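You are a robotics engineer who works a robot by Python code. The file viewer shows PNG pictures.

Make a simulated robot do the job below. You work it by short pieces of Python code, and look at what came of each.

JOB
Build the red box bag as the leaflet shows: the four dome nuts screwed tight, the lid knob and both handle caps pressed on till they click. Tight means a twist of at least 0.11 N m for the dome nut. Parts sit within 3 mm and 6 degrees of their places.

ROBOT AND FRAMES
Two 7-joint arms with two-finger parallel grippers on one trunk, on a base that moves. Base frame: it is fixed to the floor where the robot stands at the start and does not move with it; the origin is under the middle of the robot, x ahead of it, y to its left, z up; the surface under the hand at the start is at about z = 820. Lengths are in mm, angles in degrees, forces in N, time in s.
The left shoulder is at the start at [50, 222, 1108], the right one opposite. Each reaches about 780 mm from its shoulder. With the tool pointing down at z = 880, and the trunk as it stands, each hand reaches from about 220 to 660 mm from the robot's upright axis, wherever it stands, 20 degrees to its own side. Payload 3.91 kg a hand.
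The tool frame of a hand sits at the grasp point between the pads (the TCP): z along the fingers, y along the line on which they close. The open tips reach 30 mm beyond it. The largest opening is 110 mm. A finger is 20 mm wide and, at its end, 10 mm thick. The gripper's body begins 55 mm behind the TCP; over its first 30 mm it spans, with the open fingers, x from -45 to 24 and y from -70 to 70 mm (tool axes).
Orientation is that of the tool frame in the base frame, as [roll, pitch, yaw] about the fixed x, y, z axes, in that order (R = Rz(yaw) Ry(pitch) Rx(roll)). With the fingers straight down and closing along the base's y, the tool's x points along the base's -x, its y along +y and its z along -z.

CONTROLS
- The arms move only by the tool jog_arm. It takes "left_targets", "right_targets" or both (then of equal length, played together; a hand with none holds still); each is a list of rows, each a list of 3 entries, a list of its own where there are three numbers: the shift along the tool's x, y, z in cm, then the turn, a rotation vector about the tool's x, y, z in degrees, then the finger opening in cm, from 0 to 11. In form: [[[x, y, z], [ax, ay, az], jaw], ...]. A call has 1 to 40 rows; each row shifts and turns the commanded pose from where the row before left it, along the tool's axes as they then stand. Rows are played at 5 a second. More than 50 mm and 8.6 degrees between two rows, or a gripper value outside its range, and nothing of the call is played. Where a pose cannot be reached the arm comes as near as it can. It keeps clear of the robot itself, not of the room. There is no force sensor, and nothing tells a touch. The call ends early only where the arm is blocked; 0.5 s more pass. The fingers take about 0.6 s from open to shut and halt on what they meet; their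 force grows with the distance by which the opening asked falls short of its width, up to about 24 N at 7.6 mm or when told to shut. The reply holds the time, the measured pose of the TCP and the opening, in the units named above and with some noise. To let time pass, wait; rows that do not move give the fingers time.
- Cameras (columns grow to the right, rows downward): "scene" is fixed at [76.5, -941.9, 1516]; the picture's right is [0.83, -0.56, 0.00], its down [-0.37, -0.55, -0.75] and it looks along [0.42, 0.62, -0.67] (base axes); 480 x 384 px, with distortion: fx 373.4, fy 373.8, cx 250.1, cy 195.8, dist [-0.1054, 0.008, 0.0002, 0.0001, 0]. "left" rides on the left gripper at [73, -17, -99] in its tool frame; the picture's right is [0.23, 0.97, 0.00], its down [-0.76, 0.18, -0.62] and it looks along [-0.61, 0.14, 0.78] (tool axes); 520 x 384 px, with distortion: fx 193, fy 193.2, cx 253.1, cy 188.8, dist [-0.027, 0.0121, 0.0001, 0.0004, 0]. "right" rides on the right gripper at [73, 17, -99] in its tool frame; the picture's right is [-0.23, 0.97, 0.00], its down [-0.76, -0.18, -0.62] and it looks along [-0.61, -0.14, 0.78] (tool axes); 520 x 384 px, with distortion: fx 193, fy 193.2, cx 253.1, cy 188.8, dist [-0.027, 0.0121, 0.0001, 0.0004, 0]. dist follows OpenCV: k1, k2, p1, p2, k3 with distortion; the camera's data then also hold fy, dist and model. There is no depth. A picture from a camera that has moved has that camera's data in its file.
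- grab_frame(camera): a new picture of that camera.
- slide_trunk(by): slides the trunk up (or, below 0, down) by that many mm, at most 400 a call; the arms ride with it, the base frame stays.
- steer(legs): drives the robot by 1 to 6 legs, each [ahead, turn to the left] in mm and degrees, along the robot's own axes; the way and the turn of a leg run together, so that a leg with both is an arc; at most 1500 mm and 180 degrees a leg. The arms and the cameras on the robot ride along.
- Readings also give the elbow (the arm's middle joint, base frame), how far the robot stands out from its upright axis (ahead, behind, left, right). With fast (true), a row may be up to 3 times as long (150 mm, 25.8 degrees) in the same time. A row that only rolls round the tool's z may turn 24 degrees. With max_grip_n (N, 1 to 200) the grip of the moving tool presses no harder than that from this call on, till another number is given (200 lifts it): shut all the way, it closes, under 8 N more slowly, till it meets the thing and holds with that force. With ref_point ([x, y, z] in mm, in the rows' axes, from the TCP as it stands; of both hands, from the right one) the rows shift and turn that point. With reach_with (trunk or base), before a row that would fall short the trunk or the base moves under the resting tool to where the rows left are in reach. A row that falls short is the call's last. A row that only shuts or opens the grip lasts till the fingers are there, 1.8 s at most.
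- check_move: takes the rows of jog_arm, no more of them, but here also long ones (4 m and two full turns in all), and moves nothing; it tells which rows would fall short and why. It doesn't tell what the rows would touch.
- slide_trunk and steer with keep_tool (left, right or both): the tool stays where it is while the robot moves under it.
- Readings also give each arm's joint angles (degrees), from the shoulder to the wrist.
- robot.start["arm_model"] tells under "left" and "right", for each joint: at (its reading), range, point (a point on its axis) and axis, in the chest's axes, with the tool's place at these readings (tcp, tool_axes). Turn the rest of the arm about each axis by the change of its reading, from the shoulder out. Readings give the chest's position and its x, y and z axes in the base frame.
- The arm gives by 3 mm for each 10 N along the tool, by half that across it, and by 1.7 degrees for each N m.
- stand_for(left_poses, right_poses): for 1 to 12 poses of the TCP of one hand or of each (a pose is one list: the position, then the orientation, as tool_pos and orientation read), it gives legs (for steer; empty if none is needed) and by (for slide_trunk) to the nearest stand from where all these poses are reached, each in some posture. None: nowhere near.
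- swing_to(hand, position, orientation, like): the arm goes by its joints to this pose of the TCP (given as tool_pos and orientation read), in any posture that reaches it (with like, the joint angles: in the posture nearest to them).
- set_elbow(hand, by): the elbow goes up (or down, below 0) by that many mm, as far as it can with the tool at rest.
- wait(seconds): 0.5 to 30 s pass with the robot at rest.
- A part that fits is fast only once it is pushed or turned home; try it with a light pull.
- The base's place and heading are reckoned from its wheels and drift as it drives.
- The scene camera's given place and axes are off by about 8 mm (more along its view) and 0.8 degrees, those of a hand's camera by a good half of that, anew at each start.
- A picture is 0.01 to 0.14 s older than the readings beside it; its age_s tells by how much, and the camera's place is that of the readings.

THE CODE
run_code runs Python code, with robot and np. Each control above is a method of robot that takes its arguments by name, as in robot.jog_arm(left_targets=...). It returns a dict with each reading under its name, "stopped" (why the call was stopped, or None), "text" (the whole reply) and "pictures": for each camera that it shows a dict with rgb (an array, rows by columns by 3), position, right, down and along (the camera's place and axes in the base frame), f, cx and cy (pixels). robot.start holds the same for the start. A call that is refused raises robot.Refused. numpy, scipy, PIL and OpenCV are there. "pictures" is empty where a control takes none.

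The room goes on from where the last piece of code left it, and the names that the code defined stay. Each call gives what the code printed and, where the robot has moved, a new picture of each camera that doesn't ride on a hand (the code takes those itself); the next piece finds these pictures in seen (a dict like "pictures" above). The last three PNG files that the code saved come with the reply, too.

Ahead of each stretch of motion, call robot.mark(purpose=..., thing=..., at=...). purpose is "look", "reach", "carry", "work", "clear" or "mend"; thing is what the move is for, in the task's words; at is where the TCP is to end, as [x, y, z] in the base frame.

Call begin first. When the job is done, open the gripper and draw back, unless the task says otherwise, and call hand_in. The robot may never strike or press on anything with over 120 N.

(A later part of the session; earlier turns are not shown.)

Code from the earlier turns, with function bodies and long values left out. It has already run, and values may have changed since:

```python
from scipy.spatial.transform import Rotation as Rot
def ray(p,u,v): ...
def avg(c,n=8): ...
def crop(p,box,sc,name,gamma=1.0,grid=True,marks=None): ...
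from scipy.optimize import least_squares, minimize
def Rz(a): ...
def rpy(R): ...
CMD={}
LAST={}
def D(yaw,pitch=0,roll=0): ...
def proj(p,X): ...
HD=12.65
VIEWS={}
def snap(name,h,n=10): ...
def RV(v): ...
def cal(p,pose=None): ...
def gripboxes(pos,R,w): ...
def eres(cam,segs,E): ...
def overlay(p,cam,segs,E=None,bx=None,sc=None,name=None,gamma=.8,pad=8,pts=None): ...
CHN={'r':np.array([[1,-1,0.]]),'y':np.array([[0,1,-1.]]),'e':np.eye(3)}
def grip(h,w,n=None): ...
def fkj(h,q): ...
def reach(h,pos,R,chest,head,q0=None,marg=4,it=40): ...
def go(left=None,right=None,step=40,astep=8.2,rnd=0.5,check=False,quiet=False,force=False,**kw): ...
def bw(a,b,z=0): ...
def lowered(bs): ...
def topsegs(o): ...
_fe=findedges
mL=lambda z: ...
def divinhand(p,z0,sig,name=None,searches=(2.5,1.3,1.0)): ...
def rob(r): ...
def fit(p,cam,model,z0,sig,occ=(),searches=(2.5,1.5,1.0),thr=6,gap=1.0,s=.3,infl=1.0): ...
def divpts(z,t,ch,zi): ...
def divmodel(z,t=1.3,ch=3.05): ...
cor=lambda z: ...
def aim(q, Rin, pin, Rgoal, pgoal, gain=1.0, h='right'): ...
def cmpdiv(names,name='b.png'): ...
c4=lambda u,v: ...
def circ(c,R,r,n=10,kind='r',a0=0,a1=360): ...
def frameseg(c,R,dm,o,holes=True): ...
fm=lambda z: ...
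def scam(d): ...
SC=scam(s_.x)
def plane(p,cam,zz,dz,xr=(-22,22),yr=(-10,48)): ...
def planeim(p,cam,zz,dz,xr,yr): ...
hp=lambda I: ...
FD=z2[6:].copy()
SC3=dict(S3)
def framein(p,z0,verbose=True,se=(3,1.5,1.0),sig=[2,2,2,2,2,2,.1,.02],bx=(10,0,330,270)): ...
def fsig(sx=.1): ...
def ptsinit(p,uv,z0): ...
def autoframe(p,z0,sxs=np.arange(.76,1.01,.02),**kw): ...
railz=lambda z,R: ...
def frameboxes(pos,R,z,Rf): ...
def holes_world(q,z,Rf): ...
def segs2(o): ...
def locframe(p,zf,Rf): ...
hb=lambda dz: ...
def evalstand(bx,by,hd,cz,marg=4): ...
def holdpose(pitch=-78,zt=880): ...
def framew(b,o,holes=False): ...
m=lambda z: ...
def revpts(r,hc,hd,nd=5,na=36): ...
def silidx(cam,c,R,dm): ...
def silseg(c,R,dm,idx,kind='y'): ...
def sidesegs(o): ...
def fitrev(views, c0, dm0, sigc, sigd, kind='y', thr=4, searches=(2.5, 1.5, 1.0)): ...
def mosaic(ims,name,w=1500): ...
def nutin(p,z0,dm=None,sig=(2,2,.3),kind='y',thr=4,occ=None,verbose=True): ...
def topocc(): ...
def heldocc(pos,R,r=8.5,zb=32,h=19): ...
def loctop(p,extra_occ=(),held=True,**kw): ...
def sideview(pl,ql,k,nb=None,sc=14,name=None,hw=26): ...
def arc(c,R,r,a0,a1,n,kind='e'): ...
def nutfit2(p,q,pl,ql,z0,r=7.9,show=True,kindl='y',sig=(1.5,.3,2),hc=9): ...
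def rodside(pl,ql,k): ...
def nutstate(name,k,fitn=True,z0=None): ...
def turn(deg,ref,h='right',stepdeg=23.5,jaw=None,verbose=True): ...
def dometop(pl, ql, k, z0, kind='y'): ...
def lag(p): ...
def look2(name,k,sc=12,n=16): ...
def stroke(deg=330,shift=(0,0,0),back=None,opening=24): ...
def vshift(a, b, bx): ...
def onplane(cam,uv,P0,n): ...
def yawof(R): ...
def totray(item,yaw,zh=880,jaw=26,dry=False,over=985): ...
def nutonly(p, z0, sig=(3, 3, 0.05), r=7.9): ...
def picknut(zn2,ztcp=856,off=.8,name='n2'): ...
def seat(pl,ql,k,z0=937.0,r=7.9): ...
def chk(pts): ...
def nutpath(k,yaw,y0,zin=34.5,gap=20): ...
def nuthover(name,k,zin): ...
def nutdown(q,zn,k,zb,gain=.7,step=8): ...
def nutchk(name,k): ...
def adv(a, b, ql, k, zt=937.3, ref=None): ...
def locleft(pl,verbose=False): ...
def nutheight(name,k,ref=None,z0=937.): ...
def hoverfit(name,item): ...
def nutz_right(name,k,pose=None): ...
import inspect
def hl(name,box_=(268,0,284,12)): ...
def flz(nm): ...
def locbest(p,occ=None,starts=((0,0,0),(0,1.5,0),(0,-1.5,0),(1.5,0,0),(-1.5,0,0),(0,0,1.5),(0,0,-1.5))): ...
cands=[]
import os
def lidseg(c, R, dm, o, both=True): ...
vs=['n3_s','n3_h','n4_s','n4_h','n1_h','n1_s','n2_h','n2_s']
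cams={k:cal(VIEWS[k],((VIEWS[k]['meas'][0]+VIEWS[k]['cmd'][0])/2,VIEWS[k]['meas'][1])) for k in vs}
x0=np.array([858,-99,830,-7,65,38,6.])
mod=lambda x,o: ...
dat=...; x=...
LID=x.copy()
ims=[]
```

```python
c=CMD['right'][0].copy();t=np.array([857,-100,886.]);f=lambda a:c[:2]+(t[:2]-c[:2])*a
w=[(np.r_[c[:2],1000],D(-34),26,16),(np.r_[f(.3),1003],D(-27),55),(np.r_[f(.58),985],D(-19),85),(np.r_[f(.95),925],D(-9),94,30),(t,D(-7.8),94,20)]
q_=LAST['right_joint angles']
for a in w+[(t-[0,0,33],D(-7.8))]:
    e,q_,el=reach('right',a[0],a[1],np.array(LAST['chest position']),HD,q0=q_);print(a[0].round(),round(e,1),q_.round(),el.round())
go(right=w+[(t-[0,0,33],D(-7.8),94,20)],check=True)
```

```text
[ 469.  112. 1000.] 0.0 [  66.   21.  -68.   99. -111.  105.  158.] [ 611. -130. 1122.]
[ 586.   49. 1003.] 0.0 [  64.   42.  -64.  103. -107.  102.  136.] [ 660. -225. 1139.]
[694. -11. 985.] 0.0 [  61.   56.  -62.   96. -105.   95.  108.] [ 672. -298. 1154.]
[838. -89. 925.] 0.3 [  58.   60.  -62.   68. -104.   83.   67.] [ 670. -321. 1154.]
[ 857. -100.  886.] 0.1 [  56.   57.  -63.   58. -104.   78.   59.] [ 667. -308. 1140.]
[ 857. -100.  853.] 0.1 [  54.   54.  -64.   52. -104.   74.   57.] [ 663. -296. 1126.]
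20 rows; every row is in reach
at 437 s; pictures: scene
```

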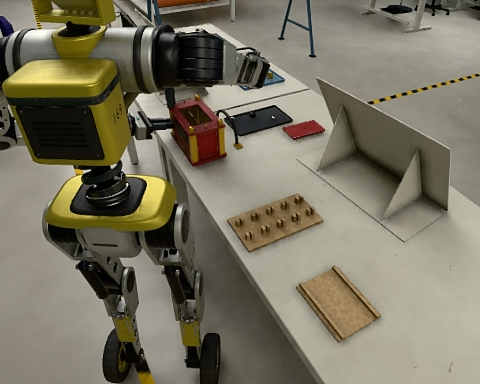

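```python
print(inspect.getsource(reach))
am=robot.start['arm_model']['right'];print(am)
print({k:v for k,v in LAST.items() if 'right' in k or 'chest' in k})
ps=avg('scene',8) if 'avg' in globals() else seen['scene']
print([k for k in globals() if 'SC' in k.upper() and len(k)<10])
I=crop(ps,(120,0,480,260),4,None,gamma=.8,marks=proj(ps,[[778,-230,1080],[778,-650,1080],LAST['right_elbow'],LAST['right_tool_pos']]));I.save('a.png')
```

```text
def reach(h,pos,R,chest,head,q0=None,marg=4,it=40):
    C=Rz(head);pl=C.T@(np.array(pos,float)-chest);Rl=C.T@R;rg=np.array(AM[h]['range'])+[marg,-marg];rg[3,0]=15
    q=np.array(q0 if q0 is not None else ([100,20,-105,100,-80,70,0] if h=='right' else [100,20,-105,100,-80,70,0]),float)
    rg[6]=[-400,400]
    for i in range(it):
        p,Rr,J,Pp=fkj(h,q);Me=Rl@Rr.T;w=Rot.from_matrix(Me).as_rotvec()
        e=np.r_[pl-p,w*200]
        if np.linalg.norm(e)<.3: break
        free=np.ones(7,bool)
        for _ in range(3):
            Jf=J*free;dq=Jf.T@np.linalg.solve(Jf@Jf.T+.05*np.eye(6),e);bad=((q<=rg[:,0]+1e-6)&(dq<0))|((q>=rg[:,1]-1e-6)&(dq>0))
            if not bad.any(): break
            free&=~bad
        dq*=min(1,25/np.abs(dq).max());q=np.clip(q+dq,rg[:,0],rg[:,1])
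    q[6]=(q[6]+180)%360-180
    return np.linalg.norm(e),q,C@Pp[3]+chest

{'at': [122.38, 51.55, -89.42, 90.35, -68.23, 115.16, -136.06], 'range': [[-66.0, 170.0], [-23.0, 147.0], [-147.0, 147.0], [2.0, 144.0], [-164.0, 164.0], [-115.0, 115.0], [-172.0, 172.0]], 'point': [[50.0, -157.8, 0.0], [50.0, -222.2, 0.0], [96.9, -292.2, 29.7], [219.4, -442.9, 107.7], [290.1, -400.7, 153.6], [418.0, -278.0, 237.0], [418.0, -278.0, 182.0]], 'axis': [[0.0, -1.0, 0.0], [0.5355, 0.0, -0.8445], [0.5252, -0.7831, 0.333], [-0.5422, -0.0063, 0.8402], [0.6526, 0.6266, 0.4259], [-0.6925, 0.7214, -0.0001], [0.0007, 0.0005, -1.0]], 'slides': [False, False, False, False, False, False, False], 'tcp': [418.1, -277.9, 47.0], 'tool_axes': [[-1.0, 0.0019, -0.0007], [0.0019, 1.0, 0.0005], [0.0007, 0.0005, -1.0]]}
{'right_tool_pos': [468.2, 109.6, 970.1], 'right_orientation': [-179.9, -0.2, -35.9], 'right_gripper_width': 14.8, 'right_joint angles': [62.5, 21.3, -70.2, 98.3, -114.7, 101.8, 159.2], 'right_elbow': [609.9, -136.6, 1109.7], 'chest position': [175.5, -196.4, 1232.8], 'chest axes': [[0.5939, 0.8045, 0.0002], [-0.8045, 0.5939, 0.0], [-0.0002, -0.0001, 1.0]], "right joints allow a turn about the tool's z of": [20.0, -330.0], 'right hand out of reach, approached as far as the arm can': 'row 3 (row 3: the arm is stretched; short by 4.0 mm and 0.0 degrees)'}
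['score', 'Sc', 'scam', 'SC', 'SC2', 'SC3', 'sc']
at 437 s; pictures: a.png
```

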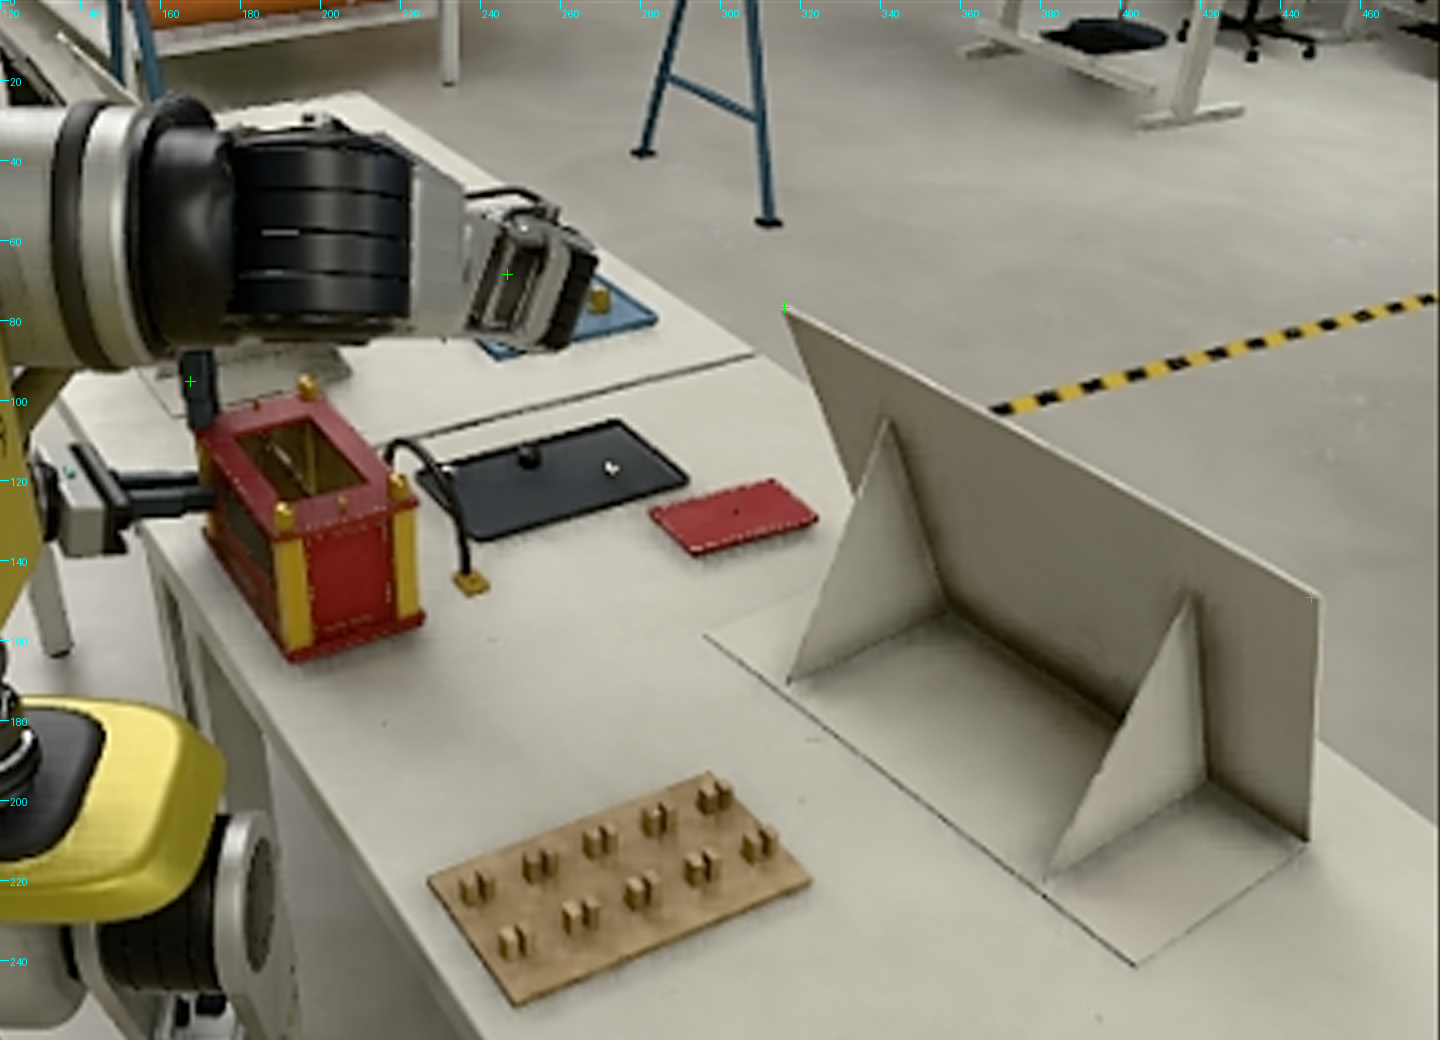

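```python
CH=np.array(LAST['chest position']);Cw=Rz(HD);print(HD)
def armpts(q_,h='right'):
    p_,R_,J,Pp=fkj(h,q_);return [Cw@np.array(a)+CH for a in Pp]+[Cw@p_+CH],Cw@R_
gy,gz=np.meshgrid(np.arange(-650,-229,6.),np.linspace(0,1,50));BRD=np.c_[870-92*gz.ravel(),gy.ravel(),819+261*gz.ravel()]
def segd(a,b,P_):
    t_=np.clip((P_-a)@(b-a)/((b-a)@(b-a)),0,1);return np.linalg.norm(P_-a-np.outer(t_,b-a),axis=1).min()
def clear(q_):
    P_,_=armpts(q_);return round(segd(P_[1],P_[3],BRD)),round(segd(P_[3],P_[5],BRD)),round(segd(P_[5],P_[7],BRD))
def simpath(w,q0=None,n=8,pr=True,start=None):
    q_=np.array(LAST['right_joint angles'] if q0 is None else q0,float);a=CMD['right'] if start is None else start
    for b in w:
        rv=Rot.from_matrix(b[1]@a[1].T).as_rotvec();mn=1e9
        for s_ in np.linspace(0,1,n+1)[1:]:
            e,q_,el=reach('right',a[0]+(b[0]-a[0])*s_,Rot.from_rotvec(rv*s_).as_matrix()@a[1],CH,HD,q0=q_);mn=min(mn,min(clear(q_)))
        a=b
        if pr: print(np.round(b[0]),round(e,1),q_.round(),el.round(),clear(q_),mn)
    return q_
print('n3 for comparison');simpath([(VIEWS['n3_s']['cmd'][0],VIEWS['n3_s']['cmd'][1])])
for yw in (-7.8,172.2):
    print(yw);y0=-36
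    w=[(np.r_[c[:2],1000],D(y0+(yw-y0)*.1)),(np.r_[f(.3),1003],D(y0+(yw-y0)*.4)),(np.r_[f(.58),985],D(y0+(yw-y0)*.7)),(np.r_[f(.95),925],D(y0+(yw-y0)*.97)),(t,D(yw)),(t-[0,0,33],D(yw))]
    qe=simpath(w)
    # swivel sweep
    for sgn in (1,):
        q_=qe.copy()
        for i in range(9):
            for _ in range(10):
                J=fkj('right',q_)[2];nv=np.linalg.svd(J)[2][-1];e0=armpts(q_)[0][3];e1=armpts(q_+nv)[0][3];nv*=np.sign(e1[2]-e0[2])*sgn
                q_=reach('right',t-[0,0,33],D(yw),CH,HD,q0=q_+nv*1.3)[1]
            print('   ',q_.round(),armpts(q_)[0][3].round(),clear(q_))
```

```text
53.564422103528706
n3 for comparison
[821. -13. 857.] 0.3 [  63.   44.  -77.   50. -101.   73.  -26.] [ 661. -238. 1134.] (129, 96, 217) 96
-7.8
[ 469.  112. 1000.] 0.0 [  66.   21.  -68.   99. -111.  105.  157.] [ 611. -130. 1122.] (199, 199, 461) 196
[ 586.   49. 1003.] 0.0 [  64.   42.  -64.  103. -107.  102.  134.] [ 660. -225. 1139.] (132, 132, 339) 132
[694. -11. 985.] 0.0 [  62.   56.  -62.   96. -105.   95.  106.] [ 672. -298. 1155.] (130, 129, 235) 128
[838. -89. 925.] 0.0 [  58.   60.  -63.   68. -104.   83.   67.] [ 670. -321. 1154.] (131, 65, 141) 65
[ 857. -100.  886.] 0.1 [  56.   57.  -63.   58. -104.   78.   59.] [ 667. -308. 1140.] (126, 42, 130) 42
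[ 857. -100.  853.] 0.1 [  54.   54.  -64.   52. -104.   74.   57.] [ 663. -296. 1127.] (124, 36, 130) 36
    [ 58.  55. -74.  52. -98.  71.  58.] [ 667. -295. 1139.] (126, 37, 130)
    [ 63.  55. -84.  52. -92.  68.  58.] [ 671. -292. 1151.] (129, 40, 130)
    [ 68.  55. -94.  52. -86.  65.  58.] [ 674. -288. 1163.] (133, 44, 130)
    [  73.   55. -104.   52.  -80.   62.   58.] [ 676. -283. 1174.] (139, 49, 130)
    [  78.   54. -114.   52.  -74.   59.   57.] [ 678. -276. 1185.] (145, 55, 130)
    [  82.   53. -124.   52.  -67.   56.   56.] [ 679. -269. 1196.] (152, 61, 130)
    [  86.   51. -133.   52.  -60.   54.   54.] [ 680. -259. 1206.] (160, 68, 130)
    [  89.   48. -142.   52.  -52.   51.   52.] [ 679. -249. 1215.] (167, 74, 130)
    [  90.   48. -144.   52.  -50.   50.   51.] [ 679. -246. 1217.] (169, 76, 130)
172.2
[ 469.  112. 1000.] 0.1 [  67.   21.  -70.   99. -110.  104.  140.] [ 615. -130. 1129.] (198, 198, 461) 196
[ 586.   49. 1003.] 0.0 [  70.   43.  -71.  103. -103.   98.   63.] [ 666. -226. 1159.] (137, 137, 339) 137
[694. -11. 985.] 0.0 [  69.   58.  -73.   96. -101.   90.  -19.] [ 677. -299. 1177.] (140, 137, 235) 136
[838. -89. 925.] 0.0 [  66.   62.  -76.   68.  -98.   79. -107.] [ 674. -320. 1172.] (139, 72, 141) 72
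[ 857. -100.  886.] 0.1 [  63.   58.  -76.   58.  -97.   74. -120.] [ 672. -306. 1157.] (131, 47, 130) 47
[ 857. -100.  853.] 0.1 [  60.   55.  -77.   52.  -96.   70. -122.] [ 668. -295. 1143.] (126, 38, 130) 38
    [  65.   55.  -87.   52.  -90.   67. -122.] [ 672. -291. 1155.] (130, 41, 130)
    [  70.   55.  -97.   52.  -85.   64. -122.] [ 675. -287. 1166.] (135, 45, 130)
    [  75.   55. -107.   52.  -78.   61. -123.] [ 677. -281. 1177.] (140, 51, 130)
    [  79.   54. -117.   52.  -72.   59. -123.] [ 679. -274. 1188.] (147, 57, 130)
    [  83.   52. -126.   52.  -65.   56. -125.] [ 680. -266. 1199.] (154, 63, 130)
    [  87.   50. -135.   52.  -58.   53. -127.] [ 680. -257. 1209.] (162, 70, 130)
    [  90.   48. -143.   52.  -51.   51. -129.] [ 679. -247. 1216.] (168, 75, 130)
    [  91.   47. -145.   52.  -49.   50. -129.] [ 679. -244. 1219.] (170, 77, 130)
    [  91.   47. -147.   52.  -47.   49. -130.] [ 678. -242. 1220.] (172, 79, 130)
at 437 s; pictures: none, as the robot has not moved
```

```python
def sweep(pos,R,q0,sgn,n=14,stp=1.3,pr=True):
    q_=reach('right',pos,R,CH,HD,q0=q0)[1];out=[];nv0=None
    for i in range(n):
        for _ in range(10):
            J=fkj('right',q_)[2];nv=np.linalg.svd(J)[2][-1]
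            if nv0 is None: nv*=np.sign(armpts(q_+nv)[0][3][2]-armpts(q_)[0][3][2])*sgn
            else: nv*=np.sign(nv@nv0)
            nv0=nv;q_=reach('right',pos,R,CH,HD,q0=q_+nv*stp)[1]
        out.append(q_.copy())
        if pr: print('   ',q_.round(),armpts(q_)[0][3].round(),clear(q_))
    return out
q1=np.array([54,54,-64,52,-104,74,57.])
o=sweep(t-[0,0,33],D(-7.8),q1,-1)
for lean in (10,15):
    Rl=RV(Rz(-7.8)@[0,-lean,0])@D(-7.8);print('lean',lean,Rl[:,2].round(2));o=sweep(t-[0,0,33]+[-30*np.sin(np.radians(lean)),0,0],Rl,q1,1,n=11,pr=False);[print('   ',q_.round(),armpts(q_)[0][3].round(),clear(q_)) for q_ in o[-4:]]
```

```text
    [  49.   52.  -54.   52. -110.   77.   56.] [ 658. -296. 1114.] (125, 37, 130)
    [  45.   50.  -44.   52. -116.   80.   55.] [ 652. -294. 1101.] (128, 41, 130)
    [  42.   47.  -35.   52. -123.   83.   53.] [ 645. -290. 1088.] (134, 46, 130)
    [  39.   44.  -25.   52. -130.   86.   51.] [ 637. -284. 1075.] (141, 52, 130)
    [  38.   41.  -16.   52. -138.   89.   48.] [ 629. -276. 1063.] (150, 59, 130)
    [  37.   37.   -8.   52. -146.   91.   45.] [ 621. -265. 1053.] (160, 66, 130)
    [  36.   33.    1.   52. -154.   93.   41.] [ 612. -253. 1044.] (170, 74, 130)
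    [  37.   30.    6.   52. -160.   95.   39.] [ 606. -243. 1039.] (176, 79, 130)
    [  37.   28.   10.   52. -164.   95.   37.] [ 602. -236. 1036.] (181, 83, 130)
    [  37.   28.   12.   52. -166.   95.   36.] [ 601. -233. 1035.] (183, 84, 130)
    [  37.   30.    7.   52. -161.   95.   39.] [ 606. -242. 1039.] (177, 80, 130)
    [  37.   29.    8.   52. -163.   95.   38.] [ 604. -239. 1037.] (179, 82, 130)
    [  37.   28.   10.   52. -164.   95.   37.] [ 602. -236. 1036.] (181, 83, 130)
    [  37.   28.   12.   52. -166.   95.   36.] [ 601. -233. 1035.] (183, 84, 130)
lean 10 [ 0.17 -0.02 -0.98]
    [  94.   51. -144.   66.  -74.   43.   72.] [ 681. -263. 1231.] (179, 78, 130)
    [  94.   51. -144.   66.  -74.   43.   72.] [ 681. -263. 1231.] (179, 78, 130)
    [  95.   50. -147.   66.  -71.   41.   72.] [ 681. -257. 1235.] (183, 81, 130)
    [  95.   50. -146.   66.  -72.   42.   72.] [ 681. -260. 1233.] (181, 79, 130)
lean 15 [ 0.26 -0.04 -0.97]
    [  95.   52. -144.   71.  -86.   42.   84.] [ 682. -268. 1234.] (181, 80, 130)
    [  95.   52. -144.   71.  -86.   42.   84.] [ 682. -268. 1234.] (181, 80, 130)
    [  97.   51. -147.   71.  -84.   40.   84.] [ 681. -262. 1239.] (186, 83, 130)
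    [  96.   51. -146.   71.  -85.   41.   84.] [ 681. -265. 1236.] (184, 81, 130)
at 437 s; pictures: none, as the robot has not moved
```

```python
qg=np.array([89,48,-142,52,-52,51,52.]);qg=reach('right',t-[0,0,33],D(-7.8),CH,HD,q0=qg)[1];print(qg.round(),clear(qg))
qh=simpath([(t,D(-7.8)),(t+[-5,3,40],D(-7.8))],q0=qg,start=(t-[0,0,33],D(-7.8)))
qa=simpath([(np.r_[c[:2],1005],D(-36))])
for s_ in np.linspace(0,1,11):
    q_=qa+(qh-qa)*s_;P_,R_=armpts(q_);print(round(s_,1),P_[7].round(),R_[:,2].round(2),P_[3].round(),clear(q_))
print('to the bag')
tb=bw(0,0,1000)
qb=simpath([(t+[0,0,25],D(-7.8)),(np.array([800,-80,975.]),D(10)),(np.array([660,-30,1010.]),D(48)),(tb,D(84.55)),(tb-[0,0,36],D(84.55))],q0=qg,start=(t-[0,0,33],D(-7.8)))
print('knob, handle, caps')
simpath([(tb+[0,0,10],D(84.55)),(np.array([760,77,950.]),D(84.55)),(np.array([760,77,856.]),D(84.55)),(np.array([760,77,990.]),D(84.55)),(tb-[0,0,20],D(84.55)),(np.array([623,29,925.]),D(84.55)),(np.array([686,98,856.]),D(84.55)),(bw(0,90,980),D(84.55)),(np.array([810,20,856.]),D(84.55)),(bw(0,-90,980),D(84.55))],q0=qb,start=(tb-[0,0,36],D(84.55)))
print(os.listdir('pics')[:10],len(os.listdir('pics')))
```

```text
[  89.   48. -142.   52.  -52.   51.   52.] (167, 75, 130)
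[ 857. -100.  886.] 0.0 [  96.   51. -143.   57.  -55.   54.   54.] [ 681. -262. 1238.] (185, 89, 130) 76
[852. -97. 926.] 0.0 [ 104.   54. -143.   64.  -60.   58.   59.] [ 681. -279. 1261.] (205, 112, 134) 92
[ 469.  112. 1005.] 0.0 [  66.   21.  -67.   99. -111.  106.  160.] [ 611. -129. 1123.] (200, 200, 461) 197
0.0 [ 469.  112. 1005.] [ 0.  0. -1.] [ 611. -129. 1123.] (200, 200, 461)
0.1 [492. 104. 983.] [-0.   -0.07 -1.  ] [ 624. -137. 1140.] (189, 189, 444)
0.2 [520.  94. 964.] [-0.01 -0.13 -0.99] [ 636. -148. 1157.] (181, 181, 423)
0.3 [553.  81. 948.] [-0.03 -0.17 -0.99] [ 647. -159. 1174.] (176, 176, 397)
0.4 [590.  66. 935.] [-0.05 -0.19 -0.98] [ 656. -173. 1190.] (174, 174, 367)
0.5 [630.  48. 925.] [-0.07 -0.2  -0.98] [ 663. -188. 1205.] (175, 175, 334)
0.6 [673.  27. 919.] [-0.09 -0.18 -0.98] [ 670. -204. 1219.] (178, 174, 296)
0.7 [717.   2. 917.] [-0.09 -0.15 -0.98] [ 675. -221. 1232.] (184, 165, 256)
0.8 [762. -26. 917.] [-0.08 -0.1  -0.99] [ 678. -240. 1243.] (191, 149, 215)
0.9 [808. -59. 920.] [-0.05 -0.05 -1.  ] [ 680. -259. 1253.] (199, 130, 173)
1.0 [852. -97. 926.] [-0. -0. -1.] [ 681. -279. 1261.] (205, 112, 134)
to the bag
[ 857. -100.  911.] 0.1 [ 101.   53. -143.   61.  -58.   56.   56.] [ 681. -272. 1252.] (197, 102, 131) 77
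[800. -80. 975.] 0.2 [ 116.   58. -143.   81.  -70.   63.   56.] [ 676. -308. 1291.] (234, 148, 150) 107
[ 660.  -30. 1010.] 0.0 [ 123.   53. -140.  107.  -77.   64.   48.] [ 669. -291. 1322.] (266, 225, 232) 155
[ 505.   18. 1000.] 0.0 [ 117.   33. -130.  119.  -80.   58.   44.] [ 644. -187. 1338.] (294, 292, 369) 233
[505.  18. 964.] 0.0 [ 112.   31. -133.  117.  -85.   55.   47.] [ 645. -172. 1320.] (281, 278, 369) 278
knob, handle, caps
[ 505.   18. 1010.] 0.1 [ 118.   33. -130.  119.  -79.   59.   44.] [ 643. -191. 1343.] (298, 296, 369) 281
[760.  77. 950.] 0.1 [  97.   33. -127.   58.  -66.   66.  -13.] [ 657. -169. 1251.] (218, 210, 307) 210
[760.  77. 856.] 0.0 [  83.   27. -126.   45.  -65.   59.  -18.] [ 642. -145. 1188.] (194, 189, 308) 189
[760.  77. 990.] 0.3 [ 102.   34. -127.   60.  -66.   70.  -13.] [ 658. -177. 1272.] (233, 225, 307) 190
[505.  18. 980.] 0.0 [ 115.   32. -132.  118.  -83.   56.   45.] [ 643. -178. 1330.] (289, 286, 369) 229
[623.  29. 925.] 0.0 [ 106.   38. -136.   98.  -81.   53.   21.] [ 664. -201. 1285.] (236, 222, 302) 222
[686.  98. 856.] 0.0 [  87.   26. -129.   61.  -70.   54.   -1.] [ 640. -137. 1208.] (210, 210, 342) 209
[513. 108. 980.] 0.0 [ 109.   20. -128.   96.  -73.   59.   34.] [ 616. -120. 1315.] (306, 306, 429) 218
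[810.  20. 856.] 0.0 [  83.   35. -126.   44.  -63.   59.  -28.] [ 659. -180. 1189.] (169, 148, 250) 148
[496. -71. 980.] 0.1 [ 120.   44. -139.  137.  -95.   57.   54.] [ 663. -245. 1329.] (275, 263, 323) 149
['1530_scene.json', '1353_scene.png', '213_right.png', '1583_right.json', '2163_right.json', '738_right.png', '3227_left.json', '1644_right.json', '294_right.json', '2458_right.png'] 6440
at 437 s; pictures: none, as the robot has not moved
```

```python
w=[(np.r_[c[:2],1000],D(-34),26,16),(np.array([560,62,1008.]),D(-28),60),(np.array([660,10,1008.]),D(-21),94)]
qa=simpath(w)
th=np.array([846,-94,955.]);qh=simpath([(t,D(-7.8)),(th,D(-7.8))],q0=qg,start=(t-[0,0,33],D(-7.8)))
for s_ in np.linspace(0,1,11):
    q_=qa+(qh-qa)*s_;P_,R_=armpts(q_);print(round(s_,1),P_[7].round(),R_[:,2].round(2),P_[3].round(),clear(q_))
print(rpy(D(-7.8)))
```

```text
[ 469.  112. 1000.] 0.0 [  66.   21.  -68.   99. -111.  105.  158.] [ 611. -130. 1122.] (199, 199, 461) 196
[ 560.   62. 1008.] 0.2 [  65.   37.  -64.  104. -107.  104.  141.] [ 653. -204. 1136.] (139, 139, 364) 139
[ 660.   10. 1008.] 0.3 [  64.   52.  -62.  100. -104.  100.  117.] [ 672. -275. 1155.] (130, 130, 267) 129
[ 857. -100.  886.] 0.0 [  96.   51. -143.   57.  -55.   54.   54.] [ 681. -262. 1238.] (185, 89, 130) 76
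[846. -94. 955.] 0.1 [ 109.   56. -143.   68.  -63.   61.   61.] [ 679. -290. 1275.] (219, 130, 138) 94
0.0 [ 660.   10. 1008.] [ 0.  0. -1.] [ 672. -275. 1155.] (130, 130, 267)
0.1 [662.  10. 994.] [-0.04 -0.03 -1.  ] [ 675. -272. 1167.] (135, 135, 268)
0.2 [667.   8. 982.] [-0.07 -0.06 -1.  ] [ 677. -270. 1179.] (142, 141, 265)
0.3 [677.   3. 970.] [-0.1  -0.07 -0.99] [ 679. -269. 1192.] (149, 144, 258)
0.4 [690.  -4. 960.] [-0.11 -0.08 -0.99] [ 680. -269. 1204.] (158, 146, 247)
0.5 [707. -13. 953.] [-0.12 -0.09 -0.99] [ 681. -270. 1217.] (167, 146, 234)
0.6 [729. -24. 947.] [-0.13 -0.08 -0.99] [ 682. -272. 1229.] (177, 145, 219)
0.7 [754. -37. 944.] [-0.11 -0.07 -0.99] [ 682. -275. 1241.] (187, 141, 201)
0.8 [782. -53. 944.] [-0.09 -0.05 -0.99] [ 682. -279. 1253.] (198, 137, 180)
0.9 [813. -72. 948.] [-0.05 -0.02 -1.  ] [ 681. -284. 1264.] (208, 132, 158)
1.0 [846. -94. 955.] [ 0. -0. -1.] [ 679. -290. 1275.] (219, 130, 138)
[180.    0.   -7.8]
at 437 s; pictures: none, as the robot has not moved
```

```python
robot.mark(purpose='clear',thing='dome nut',at=[469,112,1000])
grip('right',25)
robot.mark(purpose='reach',thing='lid',at=[857,-100,853])
go(right=w)
r=robot.swing_to(hand='right',position=th.tolist(),orientation=[180,0,-7.8],like=qh.round(1).tolist())
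LAST.update(r);print(r['text']);CMD['right']=(th.copy(),D(-7.8))
print(clear(np.array(LAST['right_joint angles'])))
p=snap('l_h0','right');print(lag(p))
ps=avg('scene',6)
mosaic([crop(p,(60,0,460,260),2,None,gamma=.8),crop(ps,(160,0,400,180),2.9,None,gamma=.8)],'a.png')
```

```text
right at [470.11 108.88 968.4 ] rpy [-179.89   -0.26  -35.8 ] err [ 0.66 -3.39 -1.4 ] aerr [-0.06, -0.27, 0.2] w 24.6 q [62.4, 21.3, -70.3, 98.3, -114.8, 101.7, 159.3]
t 437.9 chest [175.6, -196.3, 1232.7] stopped: None
right at [ 660.13    8.21 1008.14] rpy [-179.97    0.03  -21.01] err [ 0.13 -1.79  0.14] aerr [0.04, 0.01, -0.01] w 93.6 q [63.4, 52.3, -61.3, 100.6, -104.5, 99.6, 117.6]
t 440.5 chest [175.6, -196.3, 1232.8] stopped: None
clock: 443.0
left_tool_pos: [436.4, 112.9, 880.4]
left_orientation: [179.8, -77.9, -5.4]
left_gripper_width: 17.4
left_joint angles: [22.3, 32.8, -67.1, 97.8, -161.5, 0.2, 15.4]
left_elbow: [-26.4, 145.6, 996.5]
right_tool_pos: [846.7, -94.5, 954.6]
right_orientation: [-179.8, 0.1, -7.8]
right_gripper_width: 93.6
right_joint angles: [103.3, 59.1, -131.4, 68.0, -70.8, 65.3, 63.6]
right_elbow: [684.3, -304.0, 1259.5]
trunk travel left (down, up): [-475.0, 7.0]
robot x, y, heading: [175.6, -196.6, 53.7]
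stands out: [541.0, 293.0, 438.0, 575.0]
chest position: [176.6, -196.4, 1233.5]
chest axes: [[0.5939, 0.8046, 0.0], [-0.8046, 0.5939, -0.0001], [-0.0001, 0.0001, 1.0]]
(203, 121, 138)
(array([ 0.24,  0.06, -0.09]), array([ 0.32, -0.13,  0.38]))
at 443 s; pictures: scene, a.png
```

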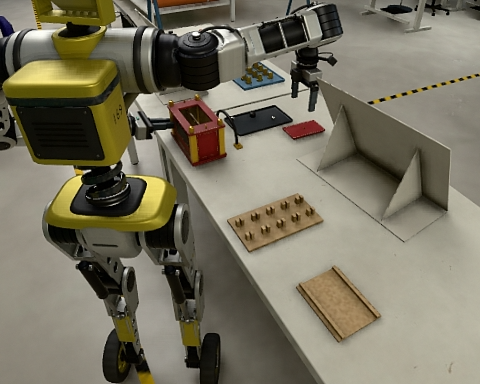

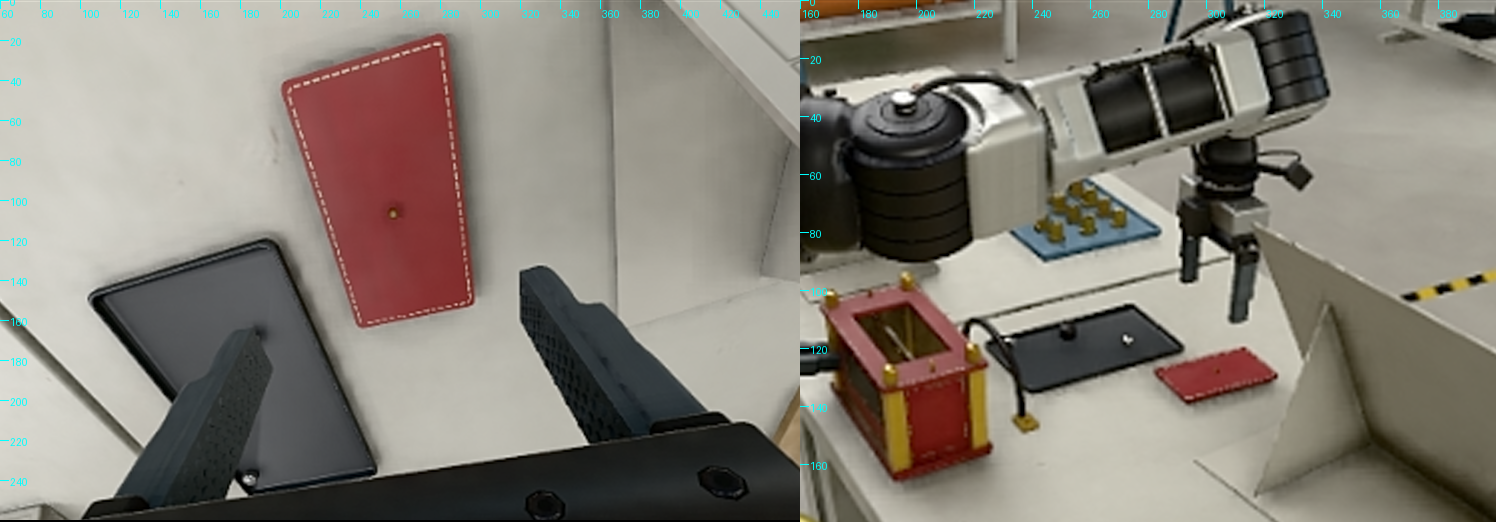

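```python
q=cal(p,((p['meas'][0]+p['cmd'][0])/2,p['meas'][1]))
occ=gripboxes(*p['meas'],p['w'])
x,E,st=fit(p,q,lambda x:lidseg(x[:3],Rz(x[3]),x[4:7],q['position']),LID,[3,3,.7,3,1,1,.5],occ,searches=(4,2.5,1.2));print(x.round(2),st)
qn=np.array(LAST['right_joint angles'])
simpath([(t,D(-7.8)),(t-[0,0,33],D(-7.8))])
print(type(scam),SC if np.size(SC)<10 else '',SC3 if np.size(SC3)<10 else '')
edge=[(np.array([778,-230,1080.]),np.array([870,-230,819.]),'e'),(np.array([778,-230,1080.]),np.array([778,-650,1080.]),'e')]
P_,_=armpts(qn)
mosaic([overlay(p,q,lidseg(x[:3],Rz(x[3]),x[4:7],q['position'])+edge,E,(0,0,520,300),2.5,None),overlay(ps,ps,edge+[(P_[i],P_[i+1],'e') for i in (1,3,4,5,6)],None,(160,0,400,180),4,None)],'a.png')
```

```text
[ 857.62 -102.35  831.7    -7.45   65.1    37.67    6.91] (364, 0.01)
[ 857. -100.  886.] 0.2 [  91.   54. -130.   58.  -66.   58.   57.] [ 682. -277. 1222.] (172, 80, 130) 80
[ 857. -100.  853.] 0.1 [  84.   52. -129.   52.  -63.   55.   55.] [ 680. -264. 1201.] (156, 65, 130) 65
<class 'function'> {'position': array([  78.26, -930.38, 1501.56]), 'right': array([ 0.83, -0.55,  0.01]), 'down': array([-0.36, -0.55, -0.75]), 'along': array([ 0.42,  0.62, -0.66]), 'f': 373.4, 'cx': 250.1, 'cy': 195.8, 'fy': 373.8, 'dist': array([-0.11,  0.01,  0.  ,  0.  ,  0.  ]), 'model': 'radial', 'age_s': 0.088, 'rgb': array([[[115.31, 114.25, 107.81],
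        [115.25, 114.06, 107.38],
        [116.44, 115.06, 108.62],
        ...,
        [ 61.69,  59.81,  50.5 ],
        [ 65.12,  63.  ,  52.69],
        [ 62.19,  60.  ,  49.5 ]],

       [[121.19, 119.69, 112.88],
        [122.5 , 121.12, 114.19],
        [123.56, 122.25, 115.19],
        ...,
        [ 65.25,  62.75,  52.88],
        [ 63.19,  61.06,  50.62],
        [ 61.88,  59.75,  49.12]],

       [[124.31, 122.69, 115.75],
        [125.5 , 123.81, 116.94],
        [126.56, 125.12, 117.81],
        ...,
        [ 64.88,  62.31,  52.06],
        [ 62.81,  60.44,  50.25],
        [ 63.19,  61.06,  50.69]],

       ...,

       [[134.25, 129.06, 115.81],
        [134.5 , 129.19, 115.81],
        [135.44, 130.19, 116.75],
        ...,
        [181.  , 178.  , 158.88],
        [180.56, 177.88, 158.62],
        [179.69, 176.94, 157.81]],

       [[133.56, 128.81, 115.44],
        [134.06, 128.81, 115.62],
        [134.06, 129.06, 115.75],
        ...,
        [181.12, 178.06, 158.69],
        [180.31, 177.88, 158.38],
        [179.88, 177.19, 158.06]],

       [[133.5 , 129.06, 115.56],
        [132.94, 127.94, 114.69],
        [134.06, 129.  , 115.62],
        ...,
        [180.94, 178.12, 158.56],
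        [180.12, 177.75, 158.12],
        [180.31, 178.38, 158.81]]], shape=(384, 480, 3), dtype=float32)} {'position': array([  78.26, -930.38, 1501.56]), 'right': array([ 0.83, -0.55,  0.01]), 'down': array([-0.36, -0.55, -0.75]), 'along': array([ 0.42,  0.62, -0.66]), 'f': 373.4, 'cx': 250.1, 'cy': 195.8, 'fy': 373.8, 'dist': array([-0.11,  0.01,  0.  ,  0.  ,  0.  ]), 'model': 'radial', 'age_s': 0.049, 'rgb': array([[[115.17, 114.67, 108.92],
        [115.5 , 114.58, 108.58],
        [115.5 , 113.83, 108.08],
        ...,
        [ 61.5 ,  59.58,  50.08],
        [ 65.  ,  62.5 ,  52.58],
        [ 62.  ,  59.67,  49.17]],

       [[120.92, 119.58, 113.33],
        [122.58, 121.08, 114.58],
        [123.25, 121.67, 114.75],
        ...,
        [ 65.17,  62.92,  53.08],
        [ 63.17,  60.92,  50.75],
        [ 61.67,  59.67,  48.92]],

       [[124.25, 122.83, 115.92],
        [125.33, 123.58, 116.75],
        [126.33, 124.92, 117.5 ],
        ...,
        [ 64.58,  62.08,  52.17],
        [ 63.08,  60.83,  50.42],
        [ 63.  ,  60.83,  50.25]],

       ...,

       [[134.5 , 128.83, 115.83],
        [134.5 , 129.42, 116.5 ],
        [135.25, 129.92, 117.  ],
        ...,
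        [176.25, 173.42, 155.  ],
        [175.92, 173.5 , 154.92],
        [175.42, 173.  , 154.33]],

       [[134.33, 128.83, 115.67],
        [134.08, 129.  , 115.58],
        [134.  , 128.92, 115.67],
        ...,
        [175.75, 172.75, 154.33],
        [175.75, 173.  , 154.33],
        [175.58, 173.  , 154.33]],

       [[134.42, 129.  , 115.67],
        [133.75, 128.58, 115.25],
        [133.92, 129.  , 115.75],
        ...,
        [176.  , 172.92, 154.5 ],
        [176.  , 173.25, 154.5 ],
        [175.92, 173.5 , 154.42]]], shape=(384, 480, 3), dtype=float32)}
at 443 s; pictures: a.png
```

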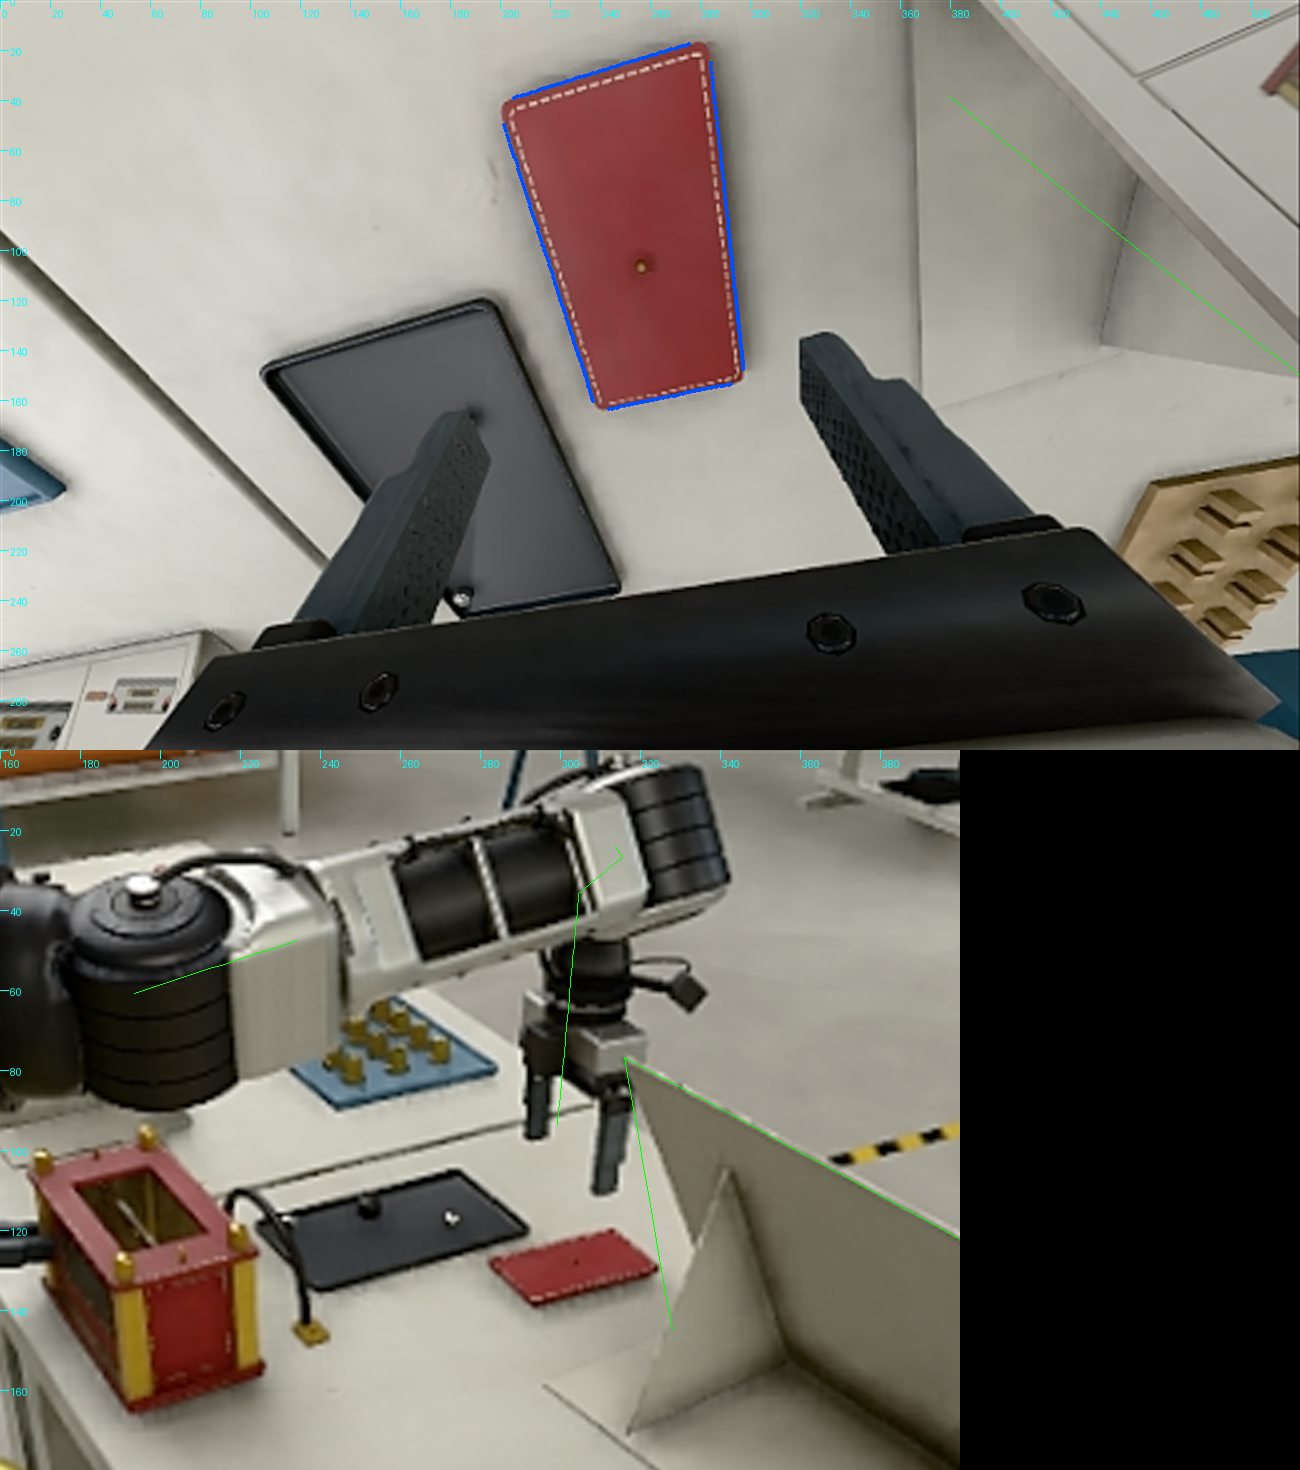

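```python
def scal(ps):
    s_=dict(SC3);s_['rgb']=ps['rgb'];return s_
o1,r1=ray(scal(ps),315.8,77.2);o2,ra=ray(q,392,0);_,rb=ray(q,520,137);nn=np.cross(ra,rb);X=o1+r1*((o2-o1)@nn)/(r1@nn);print('corner',X.round(1))
LID=x.copy();t=np.array([857.6,-102.0,884.])
go(right=[(t,D(-7.5),94,22)])
print(clear(np.array(LAST['right_joint angles'])),LAST['right_elbow'])
p=snap('l_h1','right');q=cal(p,((p['meas'][0]+p['cmd'][0])/2,p['meas'][1]));ps=avg('scene',6)
x,E,st=fit(p,q,lambda x:lidseg(x[:3],Rz(x[3]),x[4:7],q['position']),LID,[3,3,2,3,.3,.3,.5],gripboxes(*p['meas'],p['w']),searches=(4,2.5,1.2));print(x.round(2),st,lag(p))
mosaic([overlay(p,q,lidseg(x[:3],Rz(x[3]),x[4:7],q['position']),E,(120,0,400,250),2.6,None),crop(ps,(230,10,380,150),4.6,None,gamma=.8)],'a.png')
```

```text
corner [ 774.7 -215.2 1078.5]
right at [859.79 -99.99 883.77] rpy [179.97   0.07  -7.64] err [ 2.19  2.01 -0.23] aerr [-0.02, 0.07, -0.14] w 93.6 q [86.4, 55.9, -121.8, 57.1, -71.1, 60.2, 58.0]
t 444.4 chest [176.6, -196.5, 1233.5] stopped: None
(163, 72, 129) [683.4, -283.2, 1211.1]
[ 857.66 -101.69  830.67   -7.49   65.09   37.61    6.91] (443, 0.0) (array([-0.02,  0.07, -0.14]), array([ 2.19,  2.01, -0.23]))
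at 444 s; pictures: scene, a.png
```

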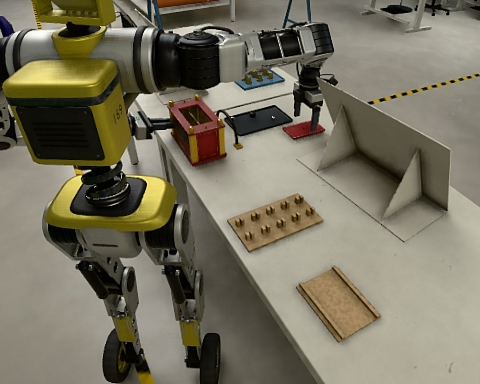

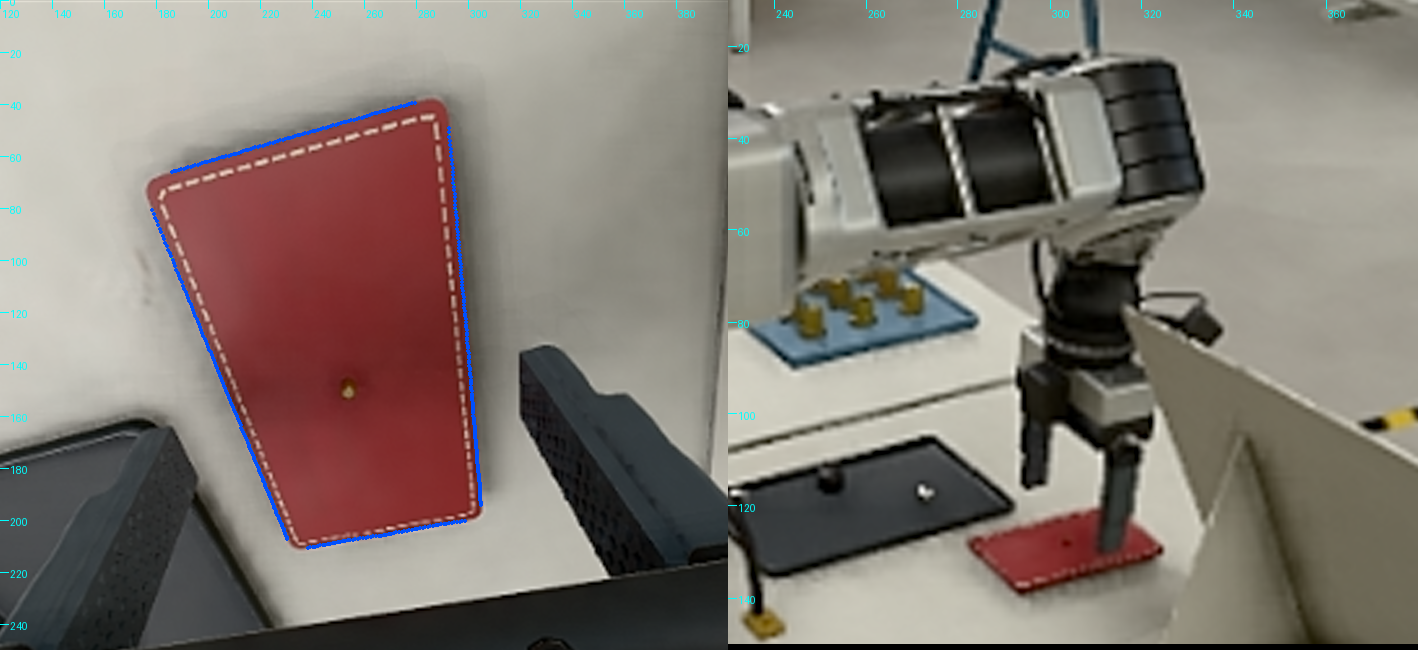

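```python
qn=np.array(LAST['right_joint angles']);P_,_=armpts(qn);print(np.array(P_).round())
S_=scal(ps);print(proj(S_,np.array(P_)).round(1),proj(S_,[X]))
def fd(q_):
    P_,_=armpts(q_);d=P_[5]-P_[4];L=np.linalg.norm(d);d/=L;s_=(X-P_[4])@d;v=X-P_[4]-s_*d;return round(s_),round(L),v.round(),round(np.linalg.norm(v)),proj(S_,[P_[4]+s_*d]).round(1)
print(fd(qn))
q2=reach('right',t-[0,0,31],D(-7.5),CH,HD,q0=qn+np.array([-2,.5,3.5,0,-2,1,0]))[1];print(q2.round(),fd(q2))
for o_ in sweep(t-[0,0,31],D(-7.5),q2,1,n=3,pr=False): print(o_.round(),fd(o_),armpts(o_)[0][3].round())
P2,_=armpts(q2)
overlay(ps,S_,[(P_[i],P_[i+1],'e') for i in (3,4,5,6)]+[(P2[4],P2[5],'e')],None,(200,10,380,150),7,'a.png',pts=[X])
```

```text
[[ 332. -250. 1233.]
 [ 384. -288. 1233.]
 [ 473. -292. 1230.]
 [ 681. -284. 1211.]
 [ 749. -232. 1171.]
 [ 858. -102. 1073.]
 [ 858. -102. 1018.]
 [ 857. -102.  883.]]
[[164.   59.1]
 [196.8  59.4]
 [237.2  52.4]
 [311.7  42.5]
 [316.7  47.8]
 [311.3  60.2]
 [309.5  77. ]
 [305.4 114.9]] [[315.82  77.19]]
(71, 196, array([-14., -31., -57.]), 66, array([[314.5,  52.8]]))
[  80.   54. -118.   52.  -71.   58.   56.] (59, 196, array([ -5., -26., -37.]), 46, array([[312.5,  60.8]]))
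[  84.   52. -127.   52.  -64.   55.   55.] (61, 196, array([ -7., -32., -41.]), 53, array([[311.7,  58.5]])) [ 680. -266. 1200.]
[  88.   50. -137.   52.  -57.   53.   53.] (64, 196, array([ -9., -39., -45.]), 60, array([[310.7,  56.4]])) [ 680. -257. 1210.]
[  91.   48. -145.   52.  -49.   50.   50.] (68, 196, array([-11., -47., -47.]), 67, array([[309.4,  54.6]])) [ 679. -246. 1218.]
at 444 s; pictures: a.png
```

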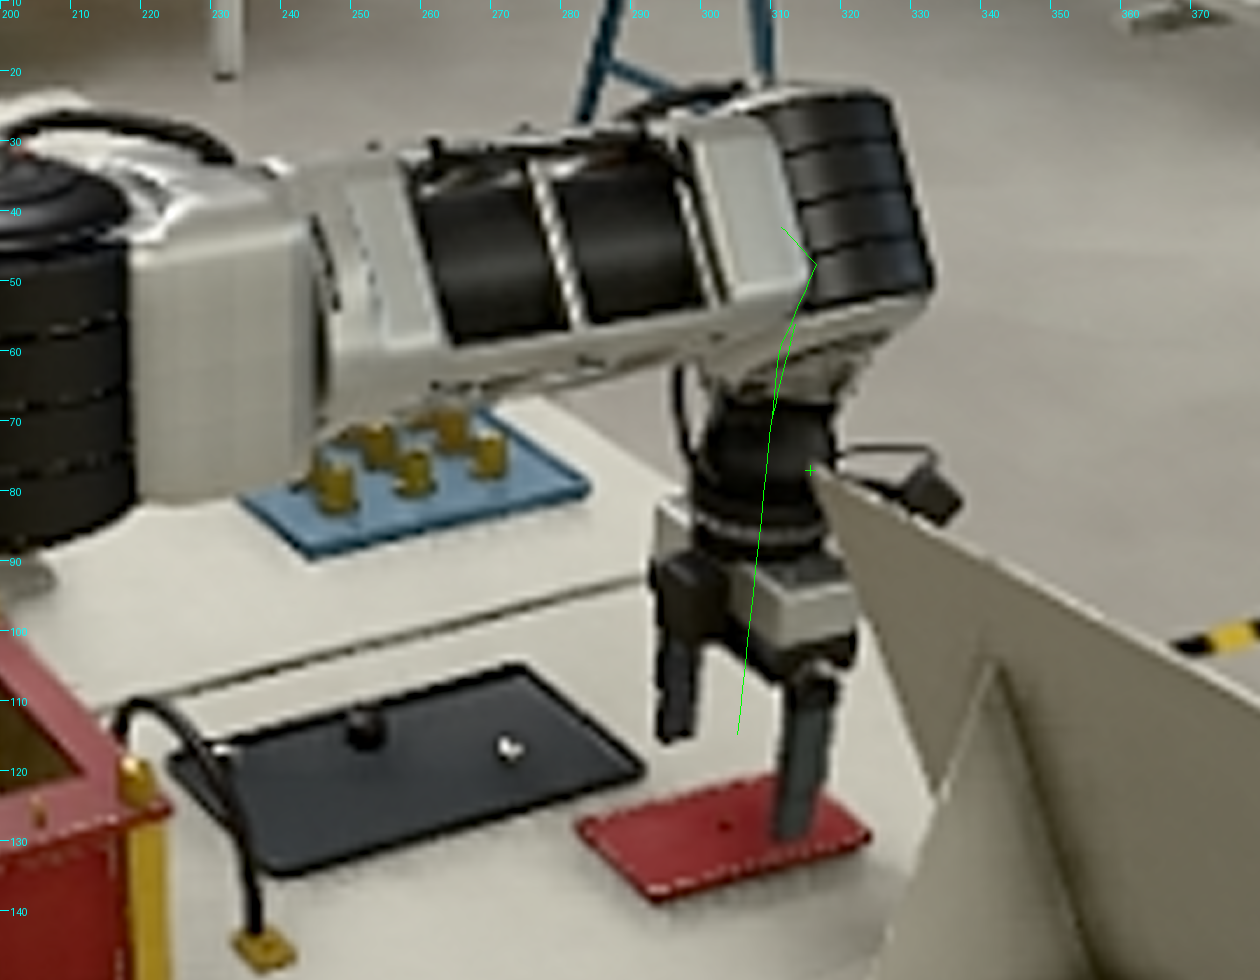

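```python
r=robot.set_elbow(hand='right',by=30);LAST.update(r);print(r['stopped'],r['text'].split('\n')[0:1],LAST['right_joint angles'],LAST['right_elbow'],LAST['right_tool_pos'])
print([l for l in r['text'].split('\n') if 'elbow' in l])
qn=np.array(LAST['right_joint angles']);print(fd(qn))
p=snap('l_h2','right');q=cal(p,((p['meas'][0]+p['cmd'][0])/2,p['meas'][1]));ps=avg('scene',6)
x,E,st=fit(p,q,lambda x:lidseg(x[:3],Rz(x[3]),x[4:7],q['position']),LID,[3,3,2,3,.3,.3,.5],gripboxes(*p['meas'],p['w']),searches=(4,2.5,1.2));print(x.round(2),st,lag(p))
print('lid in tool',((x[:3]-(p['meas'][0]+p['cmd'][0])/2)@p['meas'][1]).round(2))
mosaic([overlay(p,q,lidseg(x[:3],Rz(x[3]),x[4:7],q['position']),E,(120,0,400,250),2.6,None),crop(ps,(230,10,380,150),4.6,None,gamma=.8)],'a.png')
```

```text
None ['clock: 445.6'] [95.5, 50.7, -143.4, 57.1, -54.9, 53.2, 53.8] [682.5, -259.0, 1237.5] [856.9, -103.0, 883.5]
['left_elbow: [-27.4, 144.8, 993.6]', 'right_elbow: [682.5, -259.0, 1237.5]']
(81, 196, array([-19., -48., -63.]), 81, array([[311.9,  48.5]]))
[ 857.69 -101.83  830.85   -7.49   65.1    37.6     6.91] (443, 0.0) (array([-0.03,  0.02, -0.14]), array([ 2.18,  2.1 , -0.39]))
lid in tool [-0.86  0.97 52.95]
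at 446 s; pictures: scene, a.png
```

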